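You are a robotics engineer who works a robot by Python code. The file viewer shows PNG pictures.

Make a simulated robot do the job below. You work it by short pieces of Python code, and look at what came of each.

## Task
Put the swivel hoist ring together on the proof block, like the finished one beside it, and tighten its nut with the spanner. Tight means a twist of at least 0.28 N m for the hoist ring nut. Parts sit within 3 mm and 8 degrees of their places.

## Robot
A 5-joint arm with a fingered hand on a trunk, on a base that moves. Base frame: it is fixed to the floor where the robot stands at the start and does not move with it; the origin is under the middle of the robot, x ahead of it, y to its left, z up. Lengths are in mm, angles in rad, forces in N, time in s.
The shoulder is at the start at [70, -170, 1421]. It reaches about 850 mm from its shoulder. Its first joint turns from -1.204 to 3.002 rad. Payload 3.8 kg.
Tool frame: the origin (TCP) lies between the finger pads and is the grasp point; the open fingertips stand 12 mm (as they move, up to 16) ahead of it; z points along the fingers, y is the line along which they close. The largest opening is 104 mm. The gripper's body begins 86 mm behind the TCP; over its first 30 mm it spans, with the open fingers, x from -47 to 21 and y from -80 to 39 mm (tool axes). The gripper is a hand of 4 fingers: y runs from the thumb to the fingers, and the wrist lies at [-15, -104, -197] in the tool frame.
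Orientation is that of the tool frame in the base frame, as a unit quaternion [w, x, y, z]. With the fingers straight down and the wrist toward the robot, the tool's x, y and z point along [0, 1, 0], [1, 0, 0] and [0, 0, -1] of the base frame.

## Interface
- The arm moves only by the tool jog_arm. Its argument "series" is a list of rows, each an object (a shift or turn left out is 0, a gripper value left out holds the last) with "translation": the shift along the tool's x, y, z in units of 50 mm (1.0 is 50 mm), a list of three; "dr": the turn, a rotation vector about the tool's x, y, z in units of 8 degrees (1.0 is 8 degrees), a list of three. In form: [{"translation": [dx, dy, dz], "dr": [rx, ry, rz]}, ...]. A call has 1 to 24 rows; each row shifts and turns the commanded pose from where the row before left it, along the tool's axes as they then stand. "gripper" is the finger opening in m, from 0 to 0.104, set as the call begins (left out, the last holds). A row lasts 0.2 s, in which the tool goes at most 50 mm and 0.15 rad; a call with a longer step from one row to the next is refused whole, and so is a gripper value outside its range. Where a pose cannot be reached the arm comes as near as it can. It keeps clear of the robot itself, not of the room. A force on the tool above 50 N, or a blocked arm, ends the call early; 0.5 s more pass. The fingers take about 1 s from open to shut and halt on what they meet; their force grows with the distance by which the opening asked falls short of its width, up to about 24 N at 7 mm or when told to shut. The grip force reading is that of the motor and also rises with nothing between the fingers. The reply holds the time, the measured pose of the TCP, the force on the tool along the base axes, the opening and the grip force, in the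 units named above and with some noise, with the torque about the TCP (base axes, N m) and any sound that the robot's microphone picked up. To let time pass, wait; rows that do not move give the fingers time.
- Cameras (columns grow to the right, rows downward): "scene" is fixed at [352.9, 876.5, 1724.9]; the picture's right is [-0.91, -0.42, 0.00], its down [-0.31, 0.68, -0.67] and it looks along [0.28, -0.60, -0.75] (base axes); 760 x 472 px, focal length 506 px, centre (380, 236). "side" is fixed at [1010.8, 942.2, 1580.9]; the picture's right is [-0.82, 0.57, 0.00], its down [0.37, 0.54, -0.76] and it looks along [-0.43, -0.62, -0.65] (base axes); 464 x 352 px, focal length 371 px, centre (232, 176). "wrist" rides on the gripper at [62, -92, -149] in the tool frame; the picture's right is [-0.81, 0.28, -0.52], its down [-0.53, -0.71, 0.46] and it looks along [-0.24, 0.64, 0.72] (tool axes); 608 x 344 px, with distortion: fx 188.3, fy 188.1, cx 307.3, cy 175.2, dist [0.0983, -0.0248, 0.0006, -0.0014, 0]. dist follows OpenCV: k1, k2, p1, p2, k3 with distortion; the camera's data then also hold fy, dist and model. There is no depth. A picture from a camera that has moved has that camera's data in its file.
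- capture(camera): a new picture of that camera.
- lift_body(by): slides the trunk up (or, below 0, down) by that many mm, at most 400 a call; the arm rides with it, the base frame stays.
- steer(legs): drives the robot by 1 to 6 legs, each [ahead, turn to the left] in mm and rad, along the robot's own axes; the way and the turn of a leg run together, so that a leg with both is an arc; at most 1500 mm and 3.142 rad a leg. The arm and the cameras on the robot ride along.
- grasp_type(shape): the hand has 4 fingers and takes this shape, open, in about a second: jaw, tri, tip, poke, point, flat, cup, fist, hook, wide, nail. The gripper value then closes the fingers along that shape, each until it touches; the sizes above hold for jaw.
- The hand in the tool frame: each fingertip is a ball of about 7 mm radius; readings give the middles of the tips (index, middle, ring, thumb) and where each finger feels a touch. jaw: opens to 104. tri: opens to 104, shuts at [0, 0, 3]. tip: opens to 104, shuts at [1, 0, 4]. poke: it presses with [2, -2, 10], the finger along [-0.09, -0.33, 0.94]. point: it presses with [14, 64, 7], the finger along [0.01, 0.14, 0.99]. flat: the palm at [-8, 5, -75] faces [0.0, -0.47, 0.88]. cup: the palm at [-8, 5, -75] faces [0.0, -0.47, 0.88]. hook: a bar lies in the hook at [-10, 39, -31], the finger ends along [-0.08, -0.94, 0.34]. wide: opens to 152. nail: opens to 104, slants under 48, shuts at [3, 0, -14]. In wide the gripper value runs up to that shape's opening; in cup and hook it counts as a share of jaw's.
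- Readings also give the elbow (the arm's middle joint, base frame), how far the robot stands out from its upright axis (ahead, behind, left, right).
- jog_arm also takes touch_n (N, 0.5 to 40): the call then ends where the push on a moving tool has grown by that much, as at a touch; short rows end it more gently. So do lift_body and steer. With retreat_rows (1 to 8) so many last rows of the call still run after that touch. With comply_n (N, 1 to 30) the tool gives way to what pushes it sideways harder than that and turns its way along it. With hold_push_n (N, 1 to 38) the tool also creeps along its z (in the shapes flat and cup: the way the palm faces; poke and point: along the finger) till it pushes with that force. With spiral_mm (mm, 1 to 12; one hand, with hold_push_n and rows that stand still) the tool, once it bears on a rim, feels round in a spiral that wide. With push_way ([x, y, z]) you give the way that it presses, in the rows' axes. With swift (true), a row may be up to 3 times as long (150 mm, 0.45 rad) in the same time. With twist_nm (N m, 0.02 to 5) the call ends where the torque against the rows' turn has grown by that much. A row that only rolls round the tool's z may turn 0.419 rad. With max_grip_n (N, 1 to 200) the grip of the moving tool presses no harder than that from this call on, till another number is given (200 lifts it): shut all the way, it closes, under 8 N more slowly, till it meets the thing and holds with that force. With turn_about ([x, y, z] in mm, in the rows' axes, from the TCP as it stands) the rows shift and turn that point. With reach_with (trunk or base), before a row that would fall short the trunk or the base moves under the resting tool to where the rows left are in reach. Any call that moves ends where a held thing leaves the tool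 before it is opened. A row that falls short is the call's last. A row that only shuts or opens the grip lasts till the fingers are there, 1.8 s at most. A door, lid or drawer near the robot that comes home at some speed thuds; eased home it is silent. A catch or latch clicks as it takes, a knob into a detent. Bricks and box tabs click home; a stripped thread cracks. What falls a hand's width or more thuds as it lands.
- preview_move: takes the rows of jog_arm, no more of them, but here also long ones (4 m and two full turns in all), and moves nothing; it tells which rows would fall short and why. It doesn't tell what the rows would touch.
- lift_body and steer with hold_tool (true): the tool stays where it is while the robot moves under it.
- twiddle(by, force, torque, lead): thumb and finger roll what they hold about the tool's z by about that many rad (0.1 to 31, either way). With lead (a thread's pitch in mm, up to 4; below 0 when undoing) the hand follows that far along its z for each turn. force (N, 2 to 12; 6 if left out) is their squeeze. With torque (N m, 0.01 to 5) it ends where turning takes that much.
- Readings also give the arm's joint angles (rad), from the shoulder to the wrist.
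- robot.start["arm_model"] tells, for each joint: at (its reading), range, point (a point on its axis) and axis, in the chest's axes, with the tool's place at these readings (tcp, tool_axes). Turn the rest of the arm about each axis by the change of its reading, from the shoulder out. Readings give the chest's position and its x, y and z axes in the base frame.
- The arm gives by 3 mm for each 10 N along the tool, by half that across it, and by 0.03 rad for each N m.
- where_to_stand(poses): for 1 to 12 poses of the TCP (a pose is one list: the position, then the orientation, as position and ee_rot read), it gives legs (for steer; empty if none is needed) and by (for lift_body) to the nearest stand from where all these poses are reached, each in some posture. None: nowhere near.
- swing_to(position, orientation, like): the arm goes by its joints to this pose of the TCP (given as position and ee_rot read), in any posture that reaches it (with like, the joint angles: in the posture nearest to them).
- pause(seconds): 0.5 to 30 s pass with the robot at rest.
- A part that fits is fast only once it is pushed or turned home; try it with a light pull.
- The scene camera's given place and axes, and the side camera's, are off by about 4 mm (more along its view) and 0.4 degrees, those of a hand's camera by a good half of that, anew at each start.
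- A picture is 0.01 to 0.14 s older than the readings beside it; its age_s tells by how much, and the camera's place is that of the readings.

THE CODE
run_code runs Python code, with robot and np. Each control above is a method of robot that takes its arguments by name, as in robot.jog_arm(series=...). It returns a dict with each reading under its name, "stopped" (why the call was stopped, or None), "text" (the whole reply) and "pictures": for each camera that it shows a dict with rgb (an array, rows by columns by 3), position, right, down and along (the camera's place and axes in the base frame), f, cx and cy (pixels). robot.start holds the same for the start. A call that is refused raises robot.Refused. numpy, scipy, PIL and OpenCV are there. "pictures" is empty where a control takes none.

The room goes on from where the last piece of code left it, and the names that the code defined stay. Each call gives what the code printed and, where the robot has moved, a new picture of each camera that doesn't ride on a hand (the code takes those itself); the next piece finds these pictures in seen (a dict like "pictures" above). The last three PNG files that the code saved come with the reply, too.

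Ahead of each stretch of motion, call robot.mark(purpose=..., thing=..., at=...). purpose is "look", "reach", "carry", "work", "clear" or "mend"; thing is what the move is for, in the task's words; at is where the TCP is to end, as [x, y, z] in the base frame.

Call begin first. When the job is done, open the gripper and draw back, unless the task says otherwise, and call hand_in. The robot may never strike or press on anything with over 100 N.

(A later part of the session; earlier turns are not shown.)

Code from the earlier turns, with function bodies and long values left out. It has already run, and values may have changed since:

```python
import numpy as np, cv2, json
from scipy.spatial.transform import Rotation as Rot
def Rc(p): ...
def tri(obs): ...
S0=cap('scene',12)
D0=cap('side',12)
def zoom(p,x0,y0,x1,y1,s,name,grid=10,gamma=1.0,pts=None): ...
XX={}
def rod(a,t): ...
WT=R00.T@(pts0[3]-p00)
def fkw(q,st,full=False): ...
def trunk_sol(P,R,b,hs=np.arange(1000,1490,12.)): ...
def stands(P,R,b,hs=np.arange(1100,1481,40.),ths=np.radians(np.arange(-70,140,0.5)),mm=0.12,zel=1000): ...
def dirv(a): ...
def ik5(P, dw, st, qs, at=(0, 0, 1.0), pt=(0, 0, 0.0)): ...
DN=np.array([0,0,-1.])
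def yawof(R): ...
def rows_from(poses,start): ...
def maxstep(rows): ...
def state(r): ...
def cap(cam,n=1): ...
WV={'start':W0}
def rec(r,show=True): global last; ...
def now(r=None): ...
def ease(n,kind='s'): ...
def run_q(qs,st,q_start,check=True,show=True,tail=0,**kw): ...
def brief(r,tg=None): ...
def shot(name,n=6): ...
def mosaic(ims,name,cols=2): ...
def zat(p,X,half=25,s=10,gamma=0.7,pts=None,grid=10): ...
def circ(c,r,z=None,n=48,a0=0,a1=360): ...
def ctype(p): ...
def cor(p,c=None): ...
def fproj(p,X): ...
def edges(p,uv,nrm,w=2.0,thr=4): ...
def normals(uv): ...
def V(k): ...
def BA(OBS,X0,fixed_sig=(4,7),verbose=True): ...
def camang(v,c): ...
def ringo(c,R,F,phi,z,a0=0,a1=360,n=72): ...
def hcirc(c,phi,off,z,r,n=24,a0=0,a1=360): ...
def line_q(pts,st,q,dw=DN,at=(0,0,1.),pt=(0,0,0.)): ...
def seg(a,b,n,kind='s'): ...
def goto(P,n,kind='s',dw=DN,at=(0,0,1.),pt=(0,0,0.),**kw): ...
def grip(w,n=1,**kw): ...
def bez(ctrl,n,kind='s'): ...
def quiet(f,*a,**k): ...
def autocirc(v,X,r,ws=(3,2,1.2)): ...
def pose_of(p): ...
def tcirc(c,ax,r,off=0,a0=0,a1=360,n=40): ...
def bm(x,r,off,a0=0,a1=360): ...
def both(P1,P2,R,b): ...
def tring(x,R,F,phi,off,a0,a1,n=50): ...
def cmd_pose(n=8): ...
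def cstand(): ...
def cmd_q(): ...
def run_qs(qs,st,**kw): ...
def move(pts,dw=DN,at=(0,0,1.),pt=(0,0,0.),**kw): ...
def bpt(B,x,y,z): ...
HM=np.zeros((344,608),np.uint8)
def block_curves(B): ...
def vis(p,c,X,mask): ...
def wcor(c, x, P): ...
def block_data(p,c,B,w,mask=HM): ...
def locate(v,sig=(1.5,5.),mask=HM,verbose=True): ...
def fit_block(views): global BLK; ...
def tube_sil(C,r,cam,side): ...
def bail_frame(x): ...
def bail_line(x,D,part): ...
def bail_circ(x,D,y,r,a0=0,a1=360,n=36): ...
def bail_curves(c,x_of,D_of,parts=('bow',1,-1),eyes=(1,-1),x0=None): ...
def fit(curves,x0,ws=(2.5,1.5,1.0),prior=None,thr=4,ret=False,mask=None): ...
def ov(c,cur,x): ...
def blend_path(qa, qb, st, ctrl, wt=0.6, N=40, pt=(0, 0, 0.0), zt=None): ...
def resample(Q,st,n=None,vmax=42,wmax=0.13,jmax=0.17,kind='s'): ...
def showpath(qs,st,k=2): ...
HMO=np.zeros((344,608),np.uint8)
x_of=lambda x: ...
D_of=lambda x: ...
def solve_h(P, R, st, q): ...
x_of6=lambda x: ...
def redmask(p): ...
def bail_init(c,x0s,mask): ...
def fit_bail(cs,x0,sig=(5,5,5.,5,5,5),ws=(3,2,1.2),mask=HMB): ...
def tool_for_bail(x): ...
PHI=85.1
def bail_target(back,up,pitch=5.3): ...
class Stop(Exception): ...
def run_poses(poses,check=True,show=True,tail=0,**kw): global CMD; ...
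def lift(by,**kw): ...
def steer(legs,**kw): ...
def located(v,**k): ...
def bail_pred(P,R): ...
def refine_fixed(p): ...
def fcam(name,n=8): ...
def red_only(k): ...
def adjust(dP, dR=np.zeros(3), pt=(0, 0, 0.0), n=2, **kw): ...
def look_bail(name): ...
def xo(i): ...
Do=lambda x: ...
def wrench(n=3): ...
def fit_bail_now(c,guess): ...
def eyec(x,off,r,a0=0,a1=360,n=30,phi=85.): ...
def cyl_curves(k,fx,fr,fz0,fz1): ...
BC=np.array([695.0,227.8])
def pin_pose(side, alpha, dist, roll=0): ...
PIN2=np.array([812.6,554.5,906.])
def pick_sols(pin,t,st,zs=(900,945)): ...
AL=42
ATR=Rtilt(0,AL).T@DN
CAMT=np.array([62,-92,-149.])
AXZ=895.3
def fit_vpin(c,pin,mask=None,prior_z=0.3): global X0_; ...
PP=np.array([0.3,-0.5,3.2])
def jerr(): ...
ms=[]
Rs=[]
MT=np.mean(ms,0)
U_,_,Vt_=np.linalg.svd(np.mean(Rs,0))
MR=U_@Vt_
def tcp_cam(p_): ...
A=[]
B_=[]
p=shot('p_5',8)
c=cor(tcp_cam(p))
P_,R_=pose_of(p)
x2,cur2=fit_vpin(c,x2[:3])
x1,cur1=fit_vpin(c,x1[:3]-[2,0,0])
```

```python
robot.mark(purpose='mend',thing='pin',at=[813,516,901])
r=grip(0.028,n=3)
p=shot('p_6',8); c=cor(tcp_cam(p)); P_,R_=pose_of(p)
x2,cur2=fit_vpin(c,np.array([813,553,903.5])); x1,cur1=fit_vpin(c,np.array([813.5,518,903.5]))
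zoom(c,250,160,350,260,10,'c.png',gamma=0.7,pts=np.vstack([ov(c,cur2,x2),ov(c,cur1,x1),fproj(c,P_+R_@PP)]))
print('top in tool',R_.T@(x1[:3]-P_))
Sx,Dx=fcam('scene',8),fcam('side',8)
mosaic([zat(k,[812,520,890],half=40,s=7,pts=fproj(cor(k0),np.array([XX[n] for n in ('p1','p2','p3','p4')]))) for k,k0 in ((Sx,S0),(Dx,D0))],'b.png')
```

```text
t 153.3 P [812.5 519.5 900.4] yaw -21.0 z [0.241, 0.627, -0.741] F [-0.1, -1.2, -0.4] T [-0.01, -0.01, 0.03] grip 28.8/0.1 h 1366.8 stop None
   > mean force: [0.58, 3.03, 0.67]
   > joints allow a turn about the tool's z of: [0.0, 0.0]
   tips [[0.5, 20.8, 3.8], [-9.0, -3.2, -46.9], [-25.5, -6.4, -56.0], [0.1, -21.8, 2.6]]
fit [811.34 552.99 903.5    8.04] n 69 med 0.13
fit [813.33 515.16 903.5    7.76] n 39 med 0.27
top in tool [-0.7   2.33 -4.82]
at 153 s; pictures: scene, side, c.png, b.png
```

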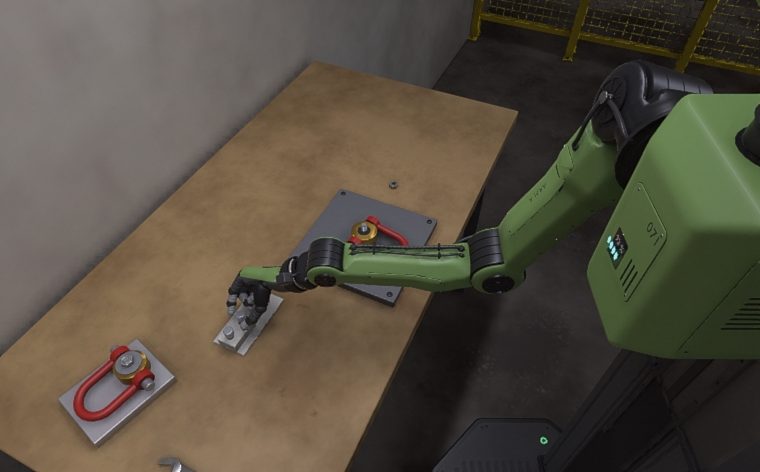

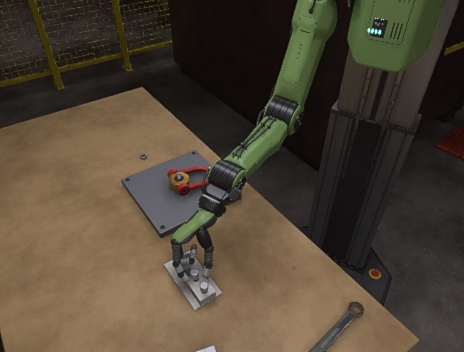

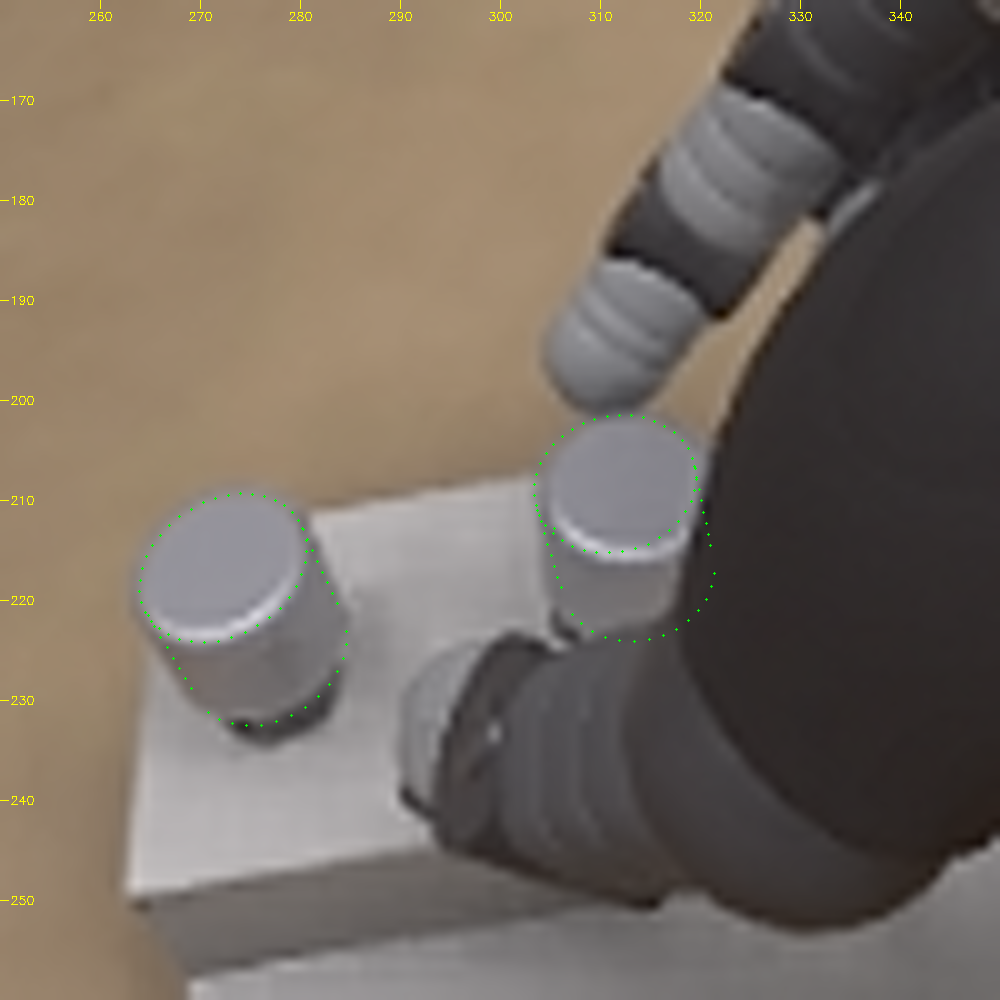

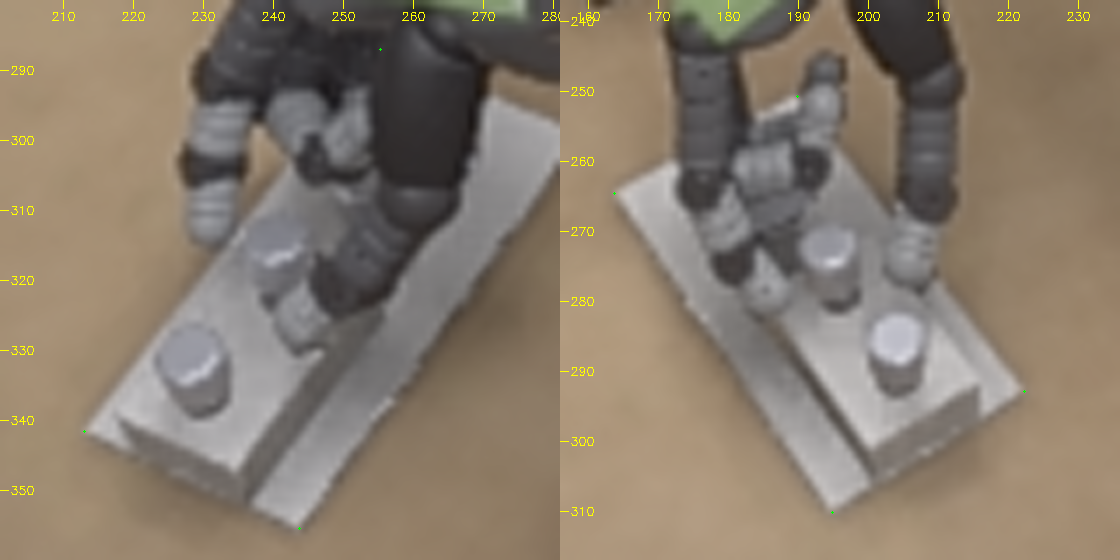

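```python
Sx,Dx=fcam('scene',16),fcam('side',16)
tips=np.array(last['fingertips'])[[0,3]]@R_.T+P_
def ballpts(k,X,r,n=24):
    v=X-k['position']; v/=np.linalg.norm(v); e1=np.cross(v,[0,0,1.]); e1/=np.linalg.norm(e1); e2=np.cross(v,e1); a=np.linspace(0,2*np.pi,n)
    return X+r*(np.cos(a)[:,None]*e1+np.sin(a)[:,None]*e2)
top=x1[:3]
mosaic([zat(k,[812,520,898],half=22,s=14,pts=fproj(k,np.vstack([ballpts(k,tips[0],7),ballpts(k,tips[1],7),circ(top,8,n=24),circ(x2[:3],8,n=24)]))) for k in (Sx,Dx)]+[zat(c,(305,212),half=30,s=10,pts=fproj(c,np.vstack([ballpts(c,tips[0],7),ballpts(c,tips[1],7),circ(top,8,n=24)])))],'b.png',3)
```

```text
at 153 s; pictures: b.png
```

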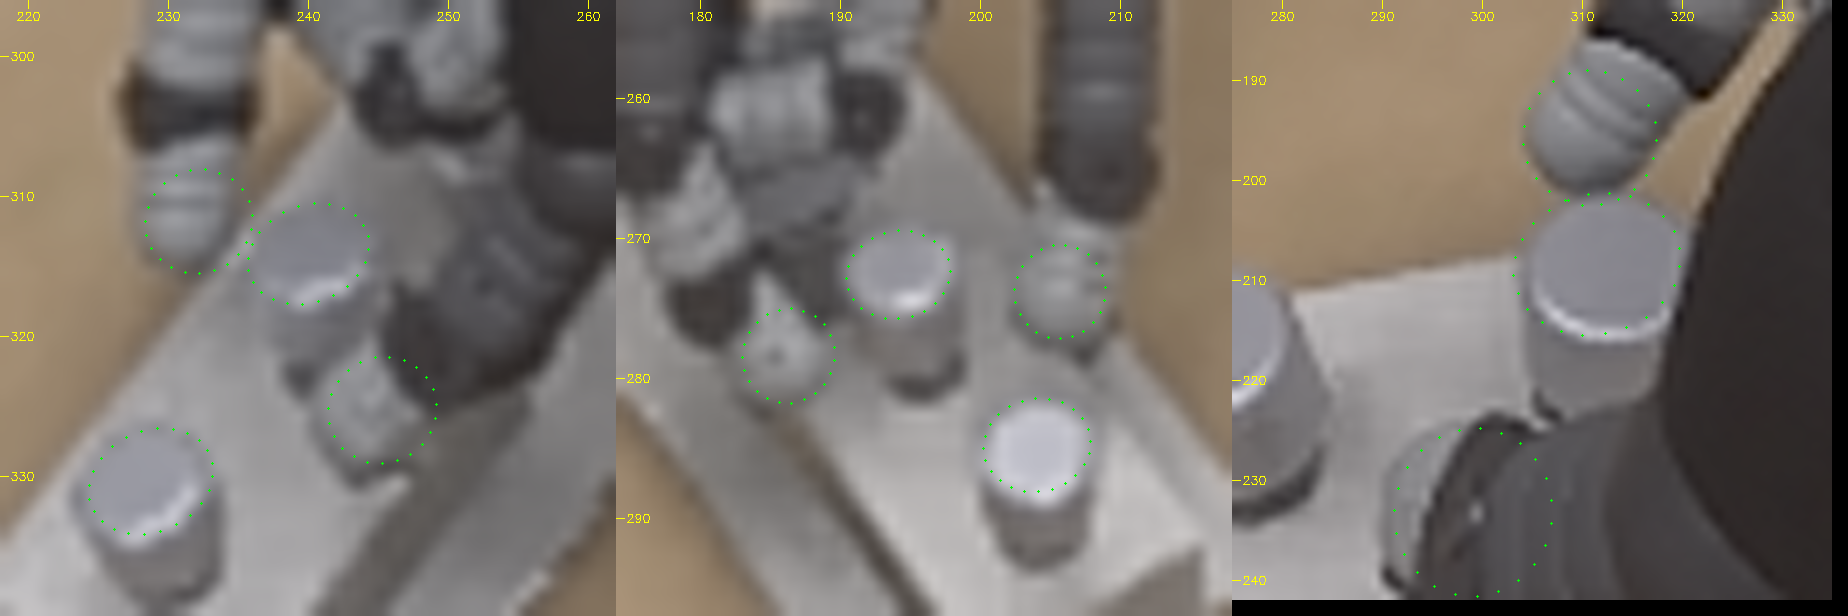

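```python
PP=np.array([0.5,-0.5,3.3]); WD=np.array([np.cos(np.radians(AL)),0,np.sin(np.radians(AL))])
def pin_rel(name,guess_t):
    p=shot(name,8); c=cor(tcp_cam(p)); P_,R_=pose_of(p)
    zz=903.5+0.5*(cor(tcp_cam(p))['position'][2]-cor(p)['position'][2])
    g=P_+R_@guess_t; g[2]=zz
    x=quiet(fit,[(c,lambda x:circ([x[0],x[1],zz],x[2]))],[g[0],g[1],7.9],ws=(3,2,1.2),thr=3,prior=lambda x:(x[2]-7.9)/0.3)
    t=R_.T@(np.r_[x[:2],zz]-P_)-PP; u=R_.T@DN; w=np.cross([0,1.,0],u)
    print('top rel pinch: across %.2f along pinch %.2f along pin %.2f'%(t@w,t[1],t@u))
    zoom(c,260,160,350,260,10,'c.png',gamma=0.7,pts=fproj(c,np.vstack([circ([x[0],x[1],zz],x[2]),P_+R_@PP])))
    return t,R_
CMD=list(cmd_pose(8)); print(CMD[0])
P0=CMD[0]+CMD[1]@PP
r=move(seg(P0,P0+CMD[1]@(-4.8*WD+[0,1.5,0])+[0,0,-0.3],2,'l'),at=ATR,pt=PP,tail=1)
t,R_=pin_rel('p_7',PP+[3.5,0.5,-4])
```

```text
[813.32 516.44 900.44]
t 154.0 P [811.8 512.  900.2] yaw -21.7 z [0.247, 0.623, -0.742] F [-0.5, -0.6, 0.4] T [-0.02, -0.01, 0.01] grip 28.8/0.0 h 1366.8 stop None err [-1.16  0.58  0.06] [0.002, -0.0, 0.0]
   > joints allow a turn about the tool's z of: [0.0, 0.0]
top rel pinch: across -1.28 along pinch 1.16 along pin -5.19
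at 154 s; pictures: scene, side, c.png
```

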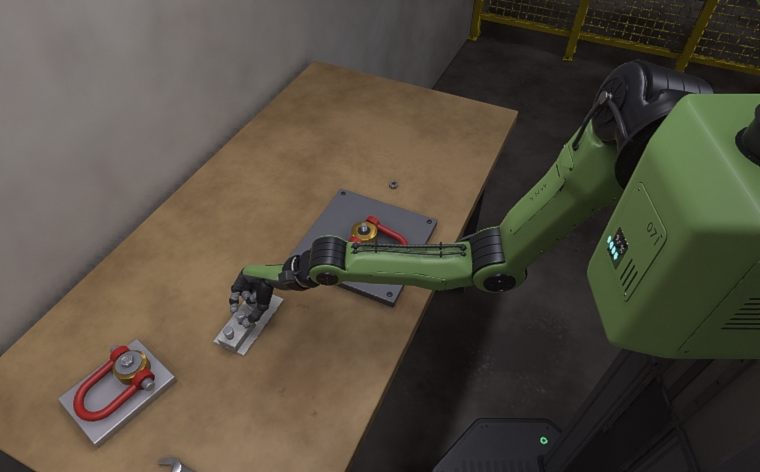

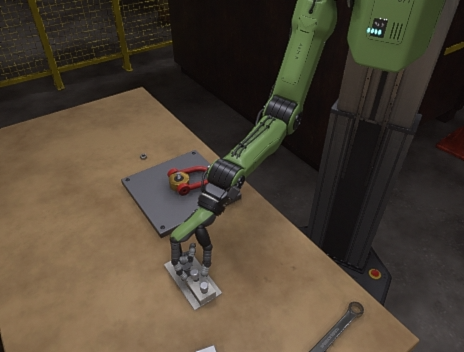

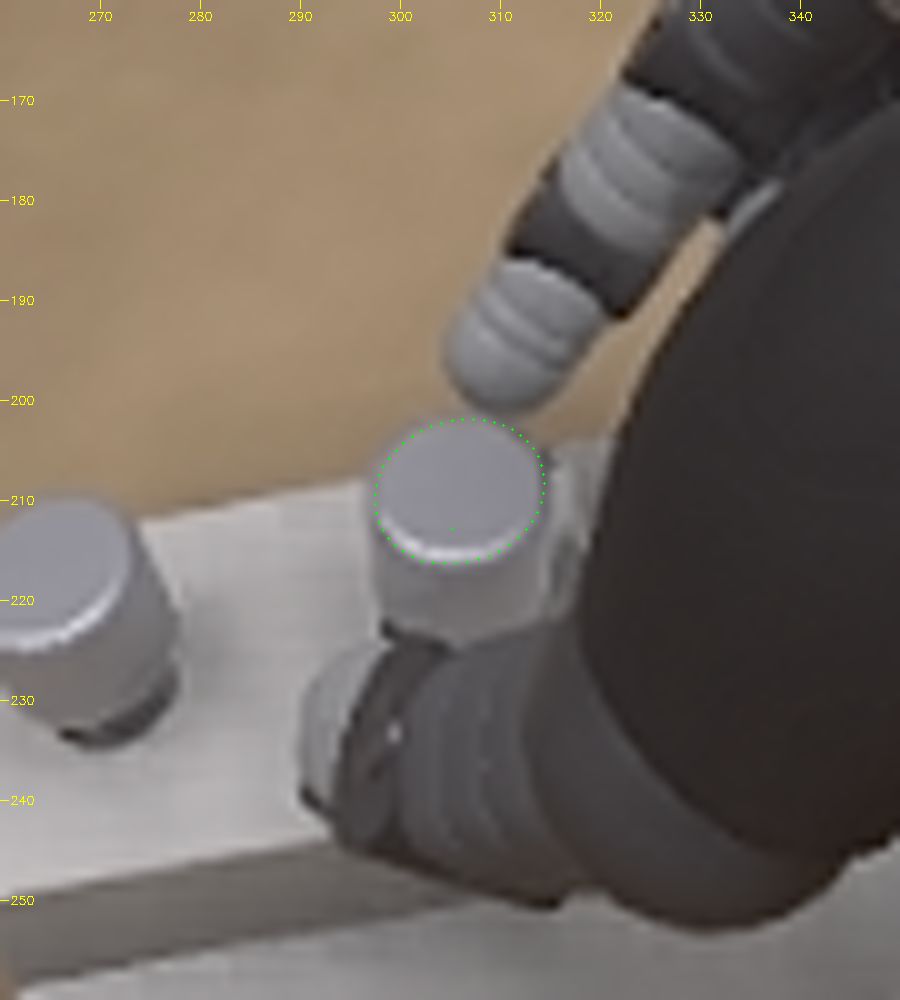

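```python
P0=CMD[0]+CMD[1]@PP
r=move([P0+CMD[1]@(-1.4*WD+[0,0.8,0])],at=ATR,pt=PP,tail=1)
t,R_=pin_rel('p_8',PP+t)
w=t@np.cross([0,1.,0],R_.T@DN)+0.43
if abs(w-0.3)<1.0:
    r=grip(0.0,n=6,max_grip_n=5)
    p=shot('p_9',8); zoom(p,260,160,350,260,10,'b.png',gamma=0.7)
```

```text
t 154.5 P [813.4 510.9 900.8] yaw -21.7 z [0.25, 0.623, -0.742] F [-0.8, 0.5, -0.4] T [0.01, -0.02, 0.02] grip 28.8/0.1 h 1366.8 stop None err [0.22 1.07 0.66] [0.002, -0.003, 0.001]
   > joints allow a turn about the tool's z of: [0.0, 0.0]
top rel pinch: across 0.63 along pinch 0.20 along pin -5.06
t 156.7 P [813.1 511.2 900.6] yaw -21.7 z [0.25, 0.623, -0.742] F [-0.1, -0.3, 0.0] T [-0.01, -0.03, 0.0] grip 13.0/5.1 h 1366.8 stop None
   > mean force: [-0.16, 0.21, 0.0]
   > touch: [[0.9, 8.5, 3.9], -, -, [0.4, -10.1, 3.3]]
   > joints allow a turn about the tool's z of: [0.0, 0.0]
   tips [[0.8, 12.5, 3.7], [-7.9, -2.1, -56.8], [-24.4, -5.1, -64.7], [0.3, -15.2, 3.3]]
at 157 s; pictures: scene, side, c.png, b.png
```

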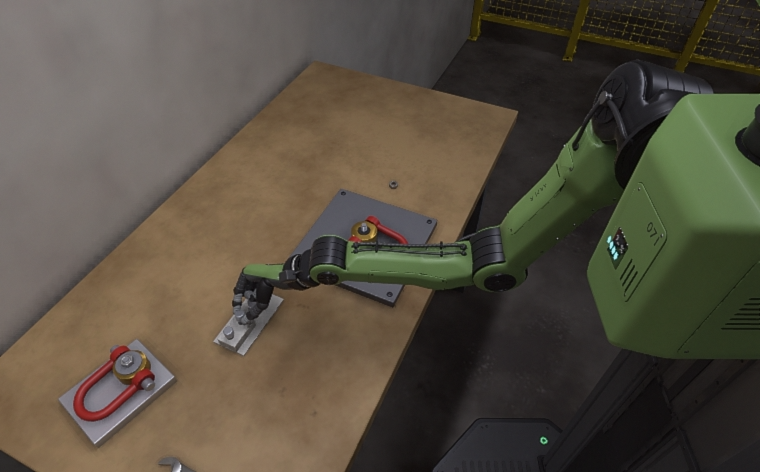

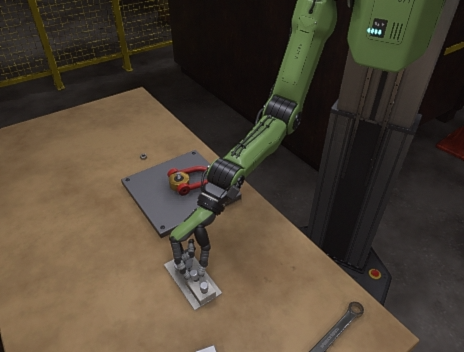

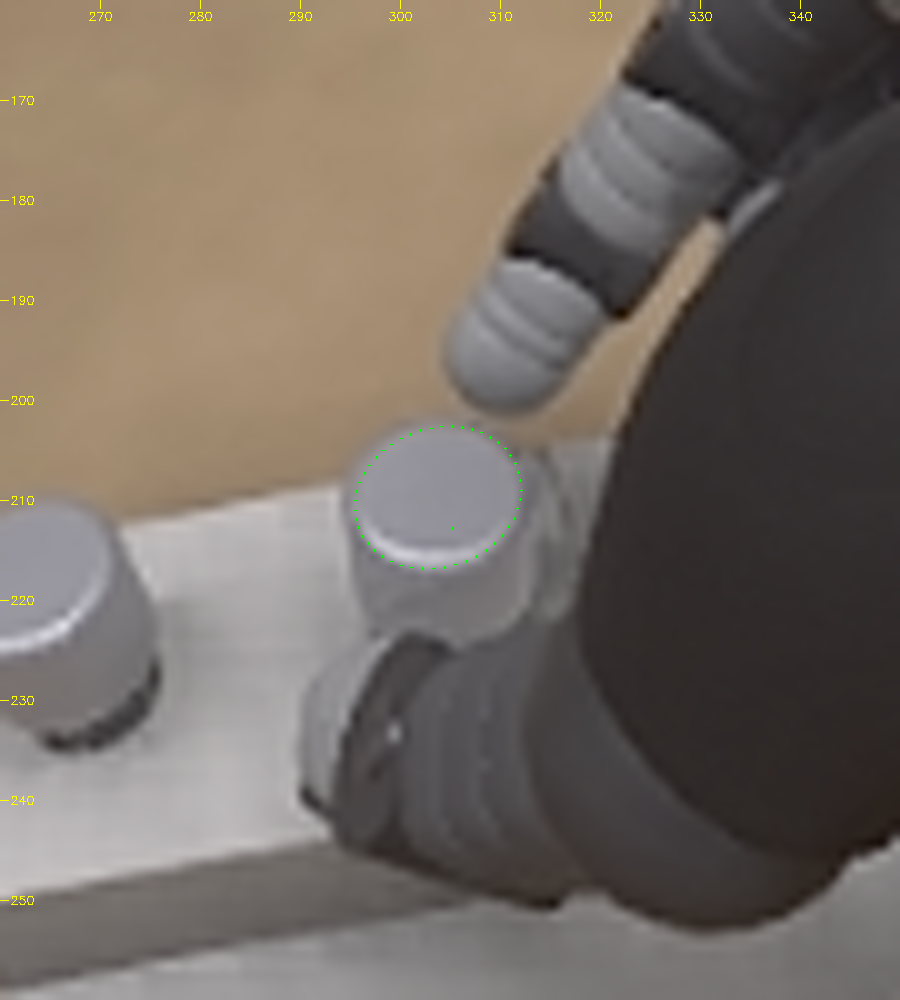

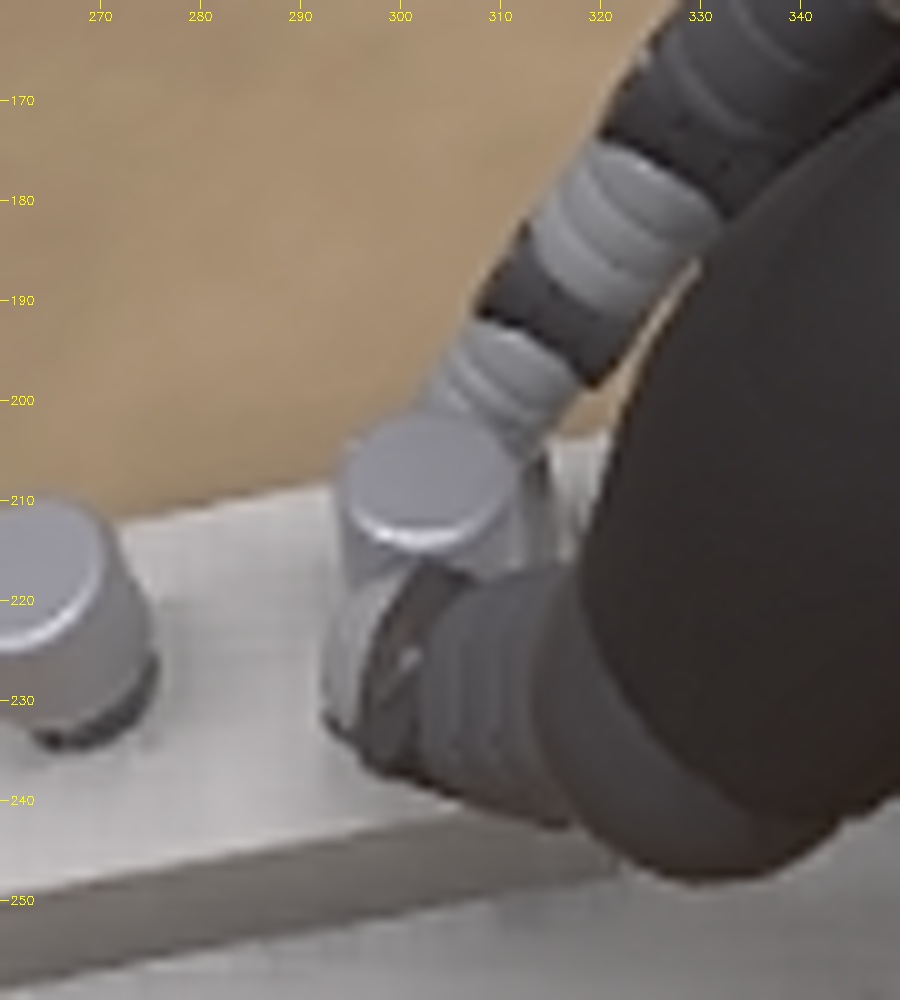

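```python
robot.mark(purpose='carry',thing='pin',at=[699,281,898])
P0=CMD[0]+CMD[1]@PP; wv=CMD[1]@WD
pts=[P0+wv*0.6+[0,0,4],P0+wv*1.2+[0,0,10],P0+wv*1.5+[0,0,18],P0+wv*1.5+[0,0,28],P0+wv*1.5+[0,0,40],P0+wv*1.5+[0,0,52],P0+wv*1.5+[0,0,60]]
r=move(pts,at=ATR,pt=PP); print(r['fingertips'])
p=shot('p_10',8); c=cor(tcp_cam(p)); P_,R_=pose_of(p)
Sx,Dx=fcam('scene',16),fcam('side',16)
pp=P_+R_@PP
mosaic([zat(k,pp-[0,0,12],half=22,s=14) for k in (Sx,Dx)]+[zat(c,(305,215),half=30,s=10)],'b.png',3)
```

```text
t 158.5 P [814.4 510.3 960.5] yaw -21.9 z [0.25, 0.618, -0.746] F [-0.3, 0.2, -1.0] T [0.03, 0.03, -0.02] grip 13.0/5.1 h 1366.8 stop None err [ 0.69 -0.93  0.36] [-0.004, -0.0, 0.006]
   > touch: [[0.8, 8.3, 4.0], -, -, [0.0, -9.7, 2.6]]
   > joints allow a turn about the tool's z of: [0.0, 0.0]
[[-0.6, 13.4, 3.8], [-7.9, -2.1, -56.8], [-24.4, -5.1, -64.7], [0.3, -15.2, 3.3]]
at 159 s; pictures: scene, side, b.png
```

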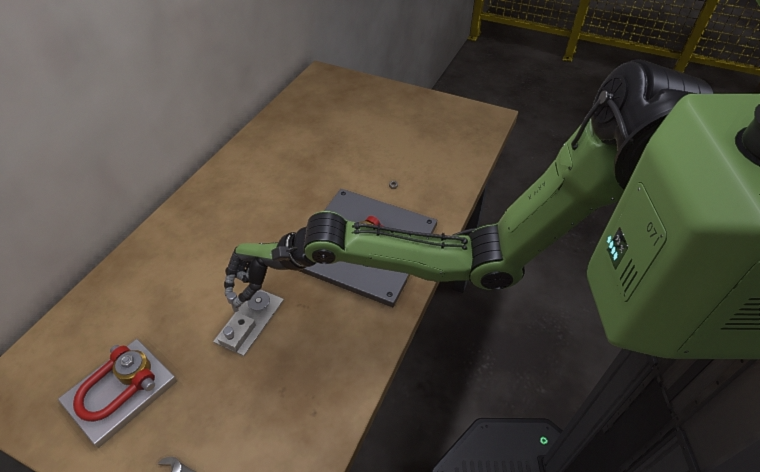

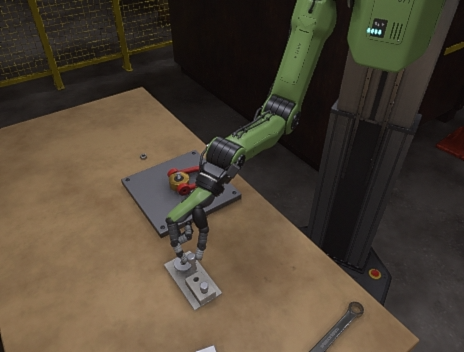

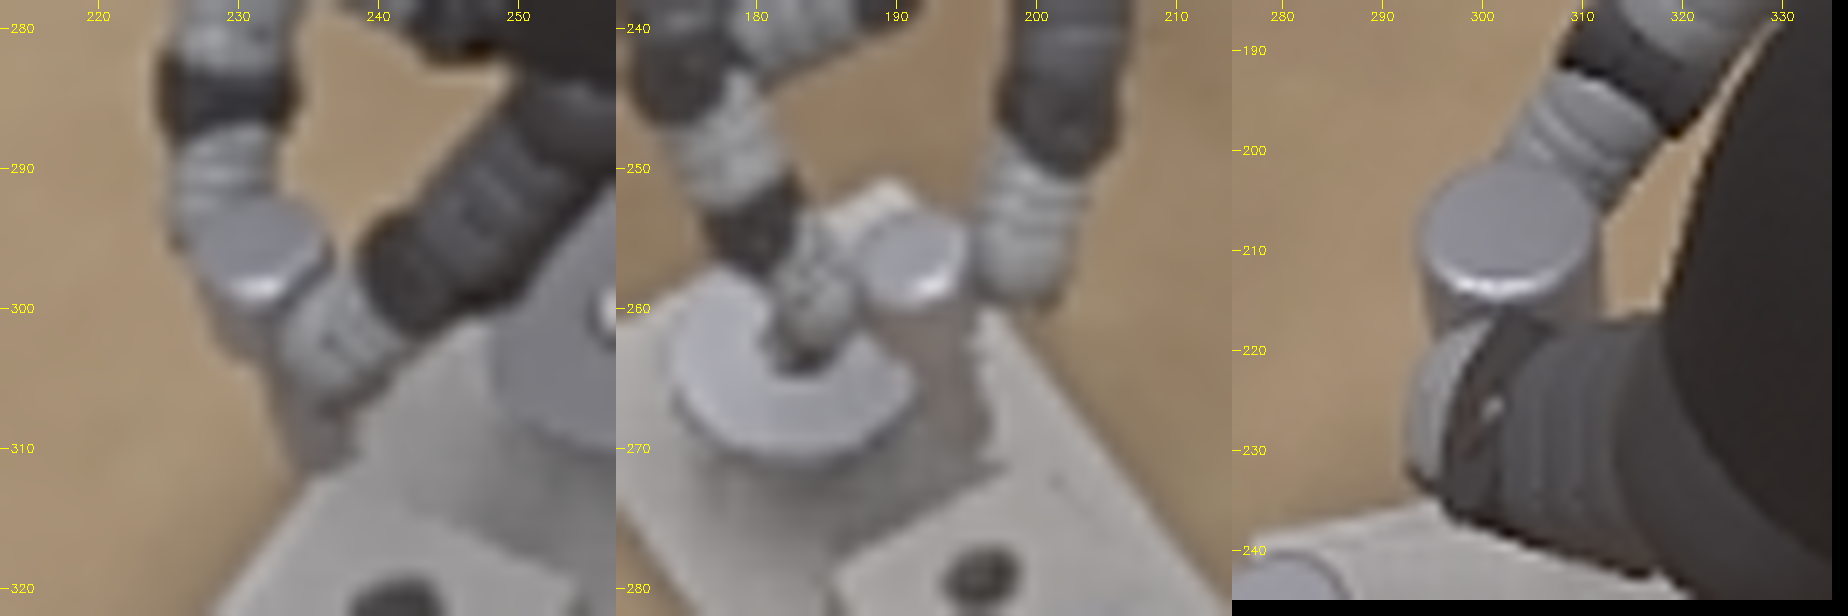

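```python
def pin_curves(k,ft,fu,x0,dims,parts=('top','head','shank','tip'),sides=(1,-1)):
    # ft: top centre, fu: unit direction toward the tip; dims(x)->(rh,lh,rs,ltot)
    cam=np.array(k['position']); cur=[]
    def basis(x):
        u=fu(x); v=cam-ft(x); e1=v-(v@u)*u; e1/=np.linalg.norm(e1); return u,e1,np.cross(u,e1)
    def arc(x,s,r,a0,a1,n=16):
        u,e1,e2=basis(x); a=np.radians(np.linspace(a0,a1,n)); return ft(x)+s*u+r*(np.cos(a)[:,None]*e1+np.sin(a)[:,None]*e2)
    def ln(x,s0,s1,r,sg,n=8):
        u,e1,e2=basis(x); return ft(x)+np.linspace(s0,s1,n)[:,None]*u+sg*r*e2
    if 'top' in parts: cur+=[(k,lambda x:arc(x,0.6,dims(x)[0]-0.3,100,260))]
    if 'rim' in parts: cur+=[(k,lambda x:arc(x,1.0,dims(x)[0],-70,70))]
    if 'headend' in parts: cur+=[(k,lambda x:arc(x,dims(x)[1],dims(x)[0],-75,75))]
    for sg in sides:
        if 'head' in parts: cur.append((k,lambda x,sg=sg:ln(x,2,dims(x)[1]-1,dims(x)[0],sg)))
        if 'shank' in parts: cur.append((k,lambda x,sg=sg:ln(x,dims(x)[1]+10,dims(x)[3]-2,dims(x)[2],sg,10)))
    if 'tip' in parts: cur.append((k,lambda x:arc(x,dims(x)[3],dims(x)[2]-0.5,-60,60,10)))
    return cur
def unit(v): v=np.array(v,float); return v/np.linalg.norm(v)
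X,res=tri([(Sx,231.7,295.6),(Dx,191.2,256.6),(c,302.3,208.0)]); print(X,res,R_.T@(X-P_))
X2,res=tri([(Sx,235.6,310),(Dx,194.3,269.3)]); print(X2,res,X2-X,np.linalg.norm(X2-X))
dims=lambda x:(9,15.5,5,x[5])
x0=np.r_[X,0,0.05,41,0,0,0,0]
fu=lambda x:unit([x[3],x[4],-1])
def ftk(i):
    if i==0: return lambda x:x[:3]
    k=(Sx,Dx)[i-1]; return lambda x:x[:3]+x[4+2*i]*k['right']+x[5+2*i]*k['down']
cur=pin_curves(c,ftk(0),fu,x0,dims,('top','head','rim'))+pin_curves(Sx,ftk(1),fu,x0,dims)+pin_curves(Dx,ftk(2),fu,x0,dims)
xq=fit(cur,x0,ws=(1.5,1.2,1),thr=3,prior=lambda x:np.r_[x[6:]/1.0,(x[5]-41)/1.5,(x[:3]-X)/2]*0.3)
u_t=R_.T@fu(xq); top_t=R_.T@(xq[:3]-P_); print('dir in tool',u_t,'alpha',np.degrees(np.arctan2(-u_t[0],u_t[2])),'top in tool',top_t)
mosaic([zat(k,pp-[0,0,12],half=16,s=18,pts=ov(k,cur,xq)) for k in (Sx,Dx)]+[zat(c,(303,212),half=16,s=18,pts=ov(c,cur,xq))],'b.png',3)
```

```text
[816.68 515.33 962.99] [array([-0. , -0.2]), array([-0.3, -0.1]), array([-0.6,  0.9])] [5.78 0.24 1.82]
[814.71 520.37 923.2 ] [array([-0. ,  0.2]), array([-0.1, -0.1])] [ -1.98   5.04 -39.79] 40.15597452367405
fit [817.43 514.19 962.91  -0.09   0.12  41.01  -0.39   0.47   0.91  -0.41] n 136 med 0.15
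dir in tool [-0.6  -0.13  0.79] alpha 37.03354315787888 top in tool [5.14 1.36 1.37]
at 159 s; pictures: b.png
```

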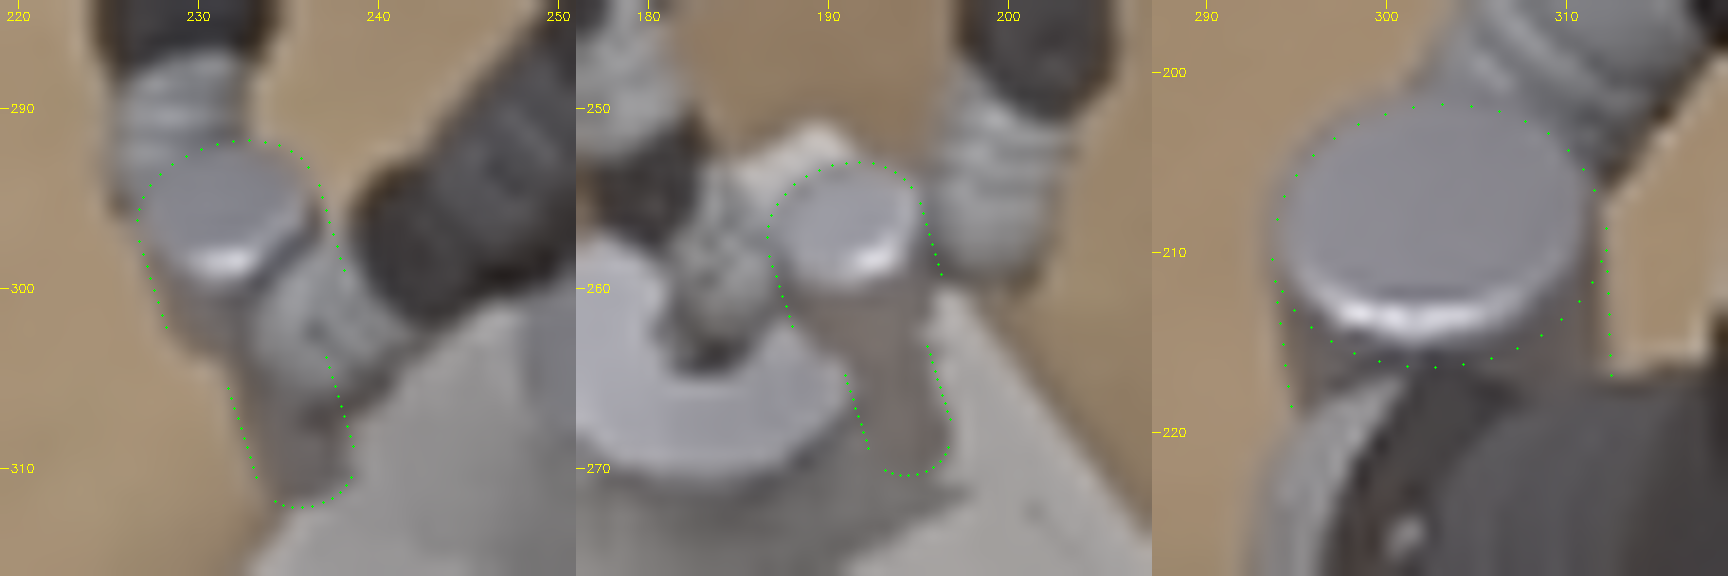

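```python
UT=unit([-0.6,-0.14,0.79]); TOPT=np.array([4.9,0.3,0.6]); LP=41.
def pin_R(ut,uw,roll):
    # rotation with R@ut=uw, tool y level (plus roll), tool z downward
    a=unit(np.array([0,1.,0])-ut[1]*ut); A=np.array([ut,a,np.cross(ut,a)]).T
    b=dirv(PHI-90); b=unit(b-(b@uw)*uw); B_=np.array([uw,b,np.cross(uw,b)]).T
    return rod(uw,np.radians(roll))@B_@A.T
def pin_tool_pose(side,gap,roll,up=0):
    uw=dirv(PHI) if side=='L' else -dirv(PHI); R=pin_R(UT,uw,roll)
    tip=np.r_[BC,AXZ+up]-(42.65+gap)*uw
    return tip-R@(TOPT+LP*UT),R,uw
st=now()[0]
for roll in (-15,0,15):
    for th in range(44,85,8):
        P,R,uw=pin_tool_pose('R',-8,roll)
        for h,q,s in trunk_sol(P,R,(st[0],st[1],np.radians(th))):
            print(roll,th,'h %.0f'%h,q,'cam z %.0f'%(P+R@CAMT)[2],'thumb z %.1f index z %.1f'%((P+R@[0,-15,3])[2],(P+R@[0,13,4])[2]),'wrist',(P+R@WT).round())
```

```text
-15 52 h 1289 [-0.22  0.84  1.98 -2.    0.52] cam z 968 thumb z 901.4 index z 893.6 wrist [ 628.  439. 1058.]
-15 60 h 1387 [-0.39  0.8   1.73 -1.73  0.74] cam z 968 thumb z 901.4 index z 893.6 wrist [ 628.  439. 1058.]
-15 68 h 1458 [-0.46  0.74  1.47 -1.51  0.88] cam z 968 thumb z 901.4 index z 893.6 wrist [ 628.  439. 1058.]
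0 60 h 1286 [-0.55  1.02  2.07 -1.99  1.02] cam z 940 thumb z 897.8 index z 897.1 wrist [ 589.  443. 1031.]
0 68 h 1352 [-0.69  0.96  1.88 -1.82  1.2 ] cam z 940 thumb z 897.8 index z 897.1 wrist [ 589.  443. 1031.]
0 76 h 1404 [-0.77  0.87  1.7  -1.67  1.32] cam z 940 thumb z 897.8 index z 897.1 wrist [ 589.  443. 1031.]
0 84 h 1448 [-0.8   0.77  1.5  -1.53  1.41] cam z 940 thumb z 897.8 index z 897.1 wrist [ 589.  443. 1031.]
15 76 h 1316 [-0.94  1.04  1.96 -1.97  1.61] cam z 910 thumb z 893.9 index z 900.5 wrist [558. 445. 994.]
15 84 h 1354 [-1.    0.92  1.81 -1.86  1.7 ] cam z 910 thumb z 893.9 index z 900.5 wrist [558. 445. 994.]
at 159 s; pictures: none, as the robot has not moved
```

```python
st,qc,_=cmd_q()
ROLL=-9
P,R,uw=pin_tool_pose('R',-5,ROLL)
o=stands(P,R,st[:2],hs=np.array([st[3]])); print(o)
thR,_,qI=o[0]; stR=np.array([st[0],st[1],np.radians(thR),st[3]])
TIPT=TOPT+LP*UT
def tipw(side,gap,up=0,lat=0):
    uw=dirv(PHI) if side=='L' else -dirv(PHI); return np.r_[BC,AXZ+up]-(42.65+gap)*uw+lat*dirv(PHI-90)
for gap,up in ((20,55),(12,20),(8,0),(-5,0),(-26,0)):
    qq,e=ik5(tipw('R',gap,up),uw,stR,qI,at=UT,pt=TIPT); Rr=fkw(qq,stR)[1]
    print(gap,up,qq,round(e,2),'roll',np.degrees(Rot.from_matrix(Rr@pin_R(UT,uw,0).T).as_rotvec()@uw).round(1))
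qH,e=ik5(tipw('R',20,55),uw,stR,qI,at=UT,pt=TIPT); PH=fkw(qH,st)[0]; Pu=CMD[0]
Q=blend_path(qc,qH,st,[Pu,Pu+[-40,-100,50],PH+[130,130,40],PH])
qs=resample(Q,st,24); showpath(qs,st); print(maxstep(rows_from([fkw(x,st) for x in qs],CMD)))
print([int((fkw(x,st)[0]+fkw(x,st)[1]@CAMT)[2]) for x in qs]); print([int((fkw(x,st)[0]+fkw(x,st)[1]@TIPT)[2]) for x in qs])
```

```text
[(np.float64(62.576854442115426), np.float64(1366.0566759829212), array([-0.5 ,  0.87,  1.82, -1.78,  0.9 ]))]
20 55 [-0.47  0.94  1.97 -1.96  0.93] 0.0 roll -4.2
12 20 [-0.46  0.88  1.87 -1.86  0.88] 0.0 roll -8.2
8 0 [-0.44  0.85  1.8  -1.8   0.85] 0.0 roll -10.5
-5 0 [-0.5   0.87  1.82 -1.78  0.9 ] 0.0 roll -9.0
-26 0 [-0.58  0.91  1.84 -1.75  0.99] 0.0 roll -6.8
  P [804. 486. 970.] z [ 0.24  0.57 -0.79] yaw -22 q [ 0.27  0.13  1.64 -1.01  1.07] elb [ 403.  287. 1050.]
  P [790. 450. 979.] z [ 0.22  0.49 -0.84] yaw -22 q [ 0.23  0.19  1.75 -1.15  1.03] elb [ 400.  263. 1048.]
  P [772. 406. 986.] z [ 0.2   0.38 -0.9 ] yaw -21 q [ 0.18  0.27  1.87 -1.29  1.  ] elb [ 396.  232. 1050.]
  P [750. 354. 990.] z [ 0.17  0.24 -0.96] yaw -21 q [ 0.12  0.38  1.97 -1.42  0.97] elb [ 392.  194. 1056.]
  P [726. 300. 991.] z [ 0.12  0.08 -0.99] yaw -21 q [ 0.06  0.49  2.05 -1.54  0.95] elb [ 386.  153. 1069.]
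  P [700. 243. 990.] z [ 0.05 -0.09 -0.99] yaw -21 q [-0.02  0.6   2.11 -1.65  0.93] elb [ 379.  113. 1086.]
  P [671. 188. 986.] z [-0.04 -0.26 -0.97] yaw -21 q [-0.11  0.71  2.13 -1.75  0.91] elb [ 372.   78. 1108.]
  P [642. 136. 981.] z [-0.15 -0.4  -0.91] yaw -23 q [-0.2   0.8   2.13 -1.82  0.9 ] elb [ 363.   49. 1129.]
  P [613.  90. 974.] z [-0.25 -0.51 -0.83] yaw -26 q [-0.29  0.87  2.1  -1.87  0.9 ] elb [ 355.   28. 1148.]
  P [585.  51. 966.] z [-0.35 -0.57 -0.74] yaw -29 q [-0.37  0.91  2.05 -1.91  0.91] elb [ 347.   15. 1162.]
  P [560.  21. 959.] z [-0.43 -0.61 -0.67] yaw -32 q [-0.43  0.93  2.01 -1.94  0.92] elb [ 339.    7. 1170.]
  P [541.   0. 955.] z [-0.49 -0.62 -0.61] yaw -35 q [-0.47  0.94  1.97 -1.96  0.93] elb [ 334.    2. 1174.]
(np.float64(31.281237094479792), np.float64(0.0955334851618252))
[1117, 1124, 1130, 1135, 1139, 1142, 1143, 1143, 1141, 1138, 1133, 1126, 1118, 1109, 1098, 1087, 1075, 1062, 1050, 1038, 1027, 1017, 1009, 1003]
[926, 931, 936, 940, 944, 947, 950, 952, 954, 956, 957, 958, 958, 959, 959, 959, 958, 957, 956, 954, 952, 951, 950, 950]
at 159 s; pictures: none, as the robot has not moved
```

```python
qs=resample(Q,st,22)
r=run_qs(qs,st); print(r['fingertips'])
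r=steer([[0,(np.radians(thR)-st[2])*1.015]]); print(r['fingertips'])
p=shot('i_1',8); c=cor(tcp_cam(p)); P_,R_=pose_of(p)
Sx,Dx=fcam('scene',16),fcam('side',16)
ax=np.array([P_+R_@(TOPT+s*UT) for s in (0,15.5,41)])
zoom(c,0,0,608,344,2,'a.png',grid=50,gamma=0.7)
mosaic([zat(k,ax[2]-[0,0,20],half=30,s=10,pts=fproj(k,ax)) for k in (Sx,Dx)]+[zat(c,(303,215),half=30,s=10,pts=fproj(c,ax))],'b.png',3)
```

```text
t 163.4 P [541.1  -0.9 954.9] yaw -34.7 z [-0.485, -0.625, -0.612] F [0.5, -0.1, -0.3] T [0.02, 0.02, -0.01] grip 13.0/4.9 h 1366.8 stop None err [ 0.54 -1.05  0.35] [-0.001, -0.002, -0.001]
   > touch: [[1.3, 8.6, 3.7], -, -, [-0.1, -10.0, 3.3]]
   > joints allow a turn about the tool's z of: [0.0, 0.0]
[[-0.6, 13.4, 3.8], [-7.9, -2.1, -56.8], [-24.4, -5.1, -64.7], [0.3, -15.2, 3.3]]
t 165.7 P [706.3 333.7 953.7] yaw 3.7 z [0.008, -0.791, -0.612] F [0.6, -0.8, -0.4] T [0.01, 0.04, 0.05] grip 13.0/4.8 h 1366.8 stop None err [ 1.4   0.14 -0.85] [0.001, -0.003, -0.001]
   > touch: [[1.0, 7.6, 3.6], -, -, [0.5, -8.9, 3.6]]
   chest [143.7, 402.5, 1366.8] 63.14797267500763
[[-0.6, 13.4, 3.8], [-7.9, -2.1, -56.8], [-24.4, -5.1, -64.7], [0.3, -15.2, 3.3]]
at 166 s; pictures: scene, side, a.png, b.png
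```

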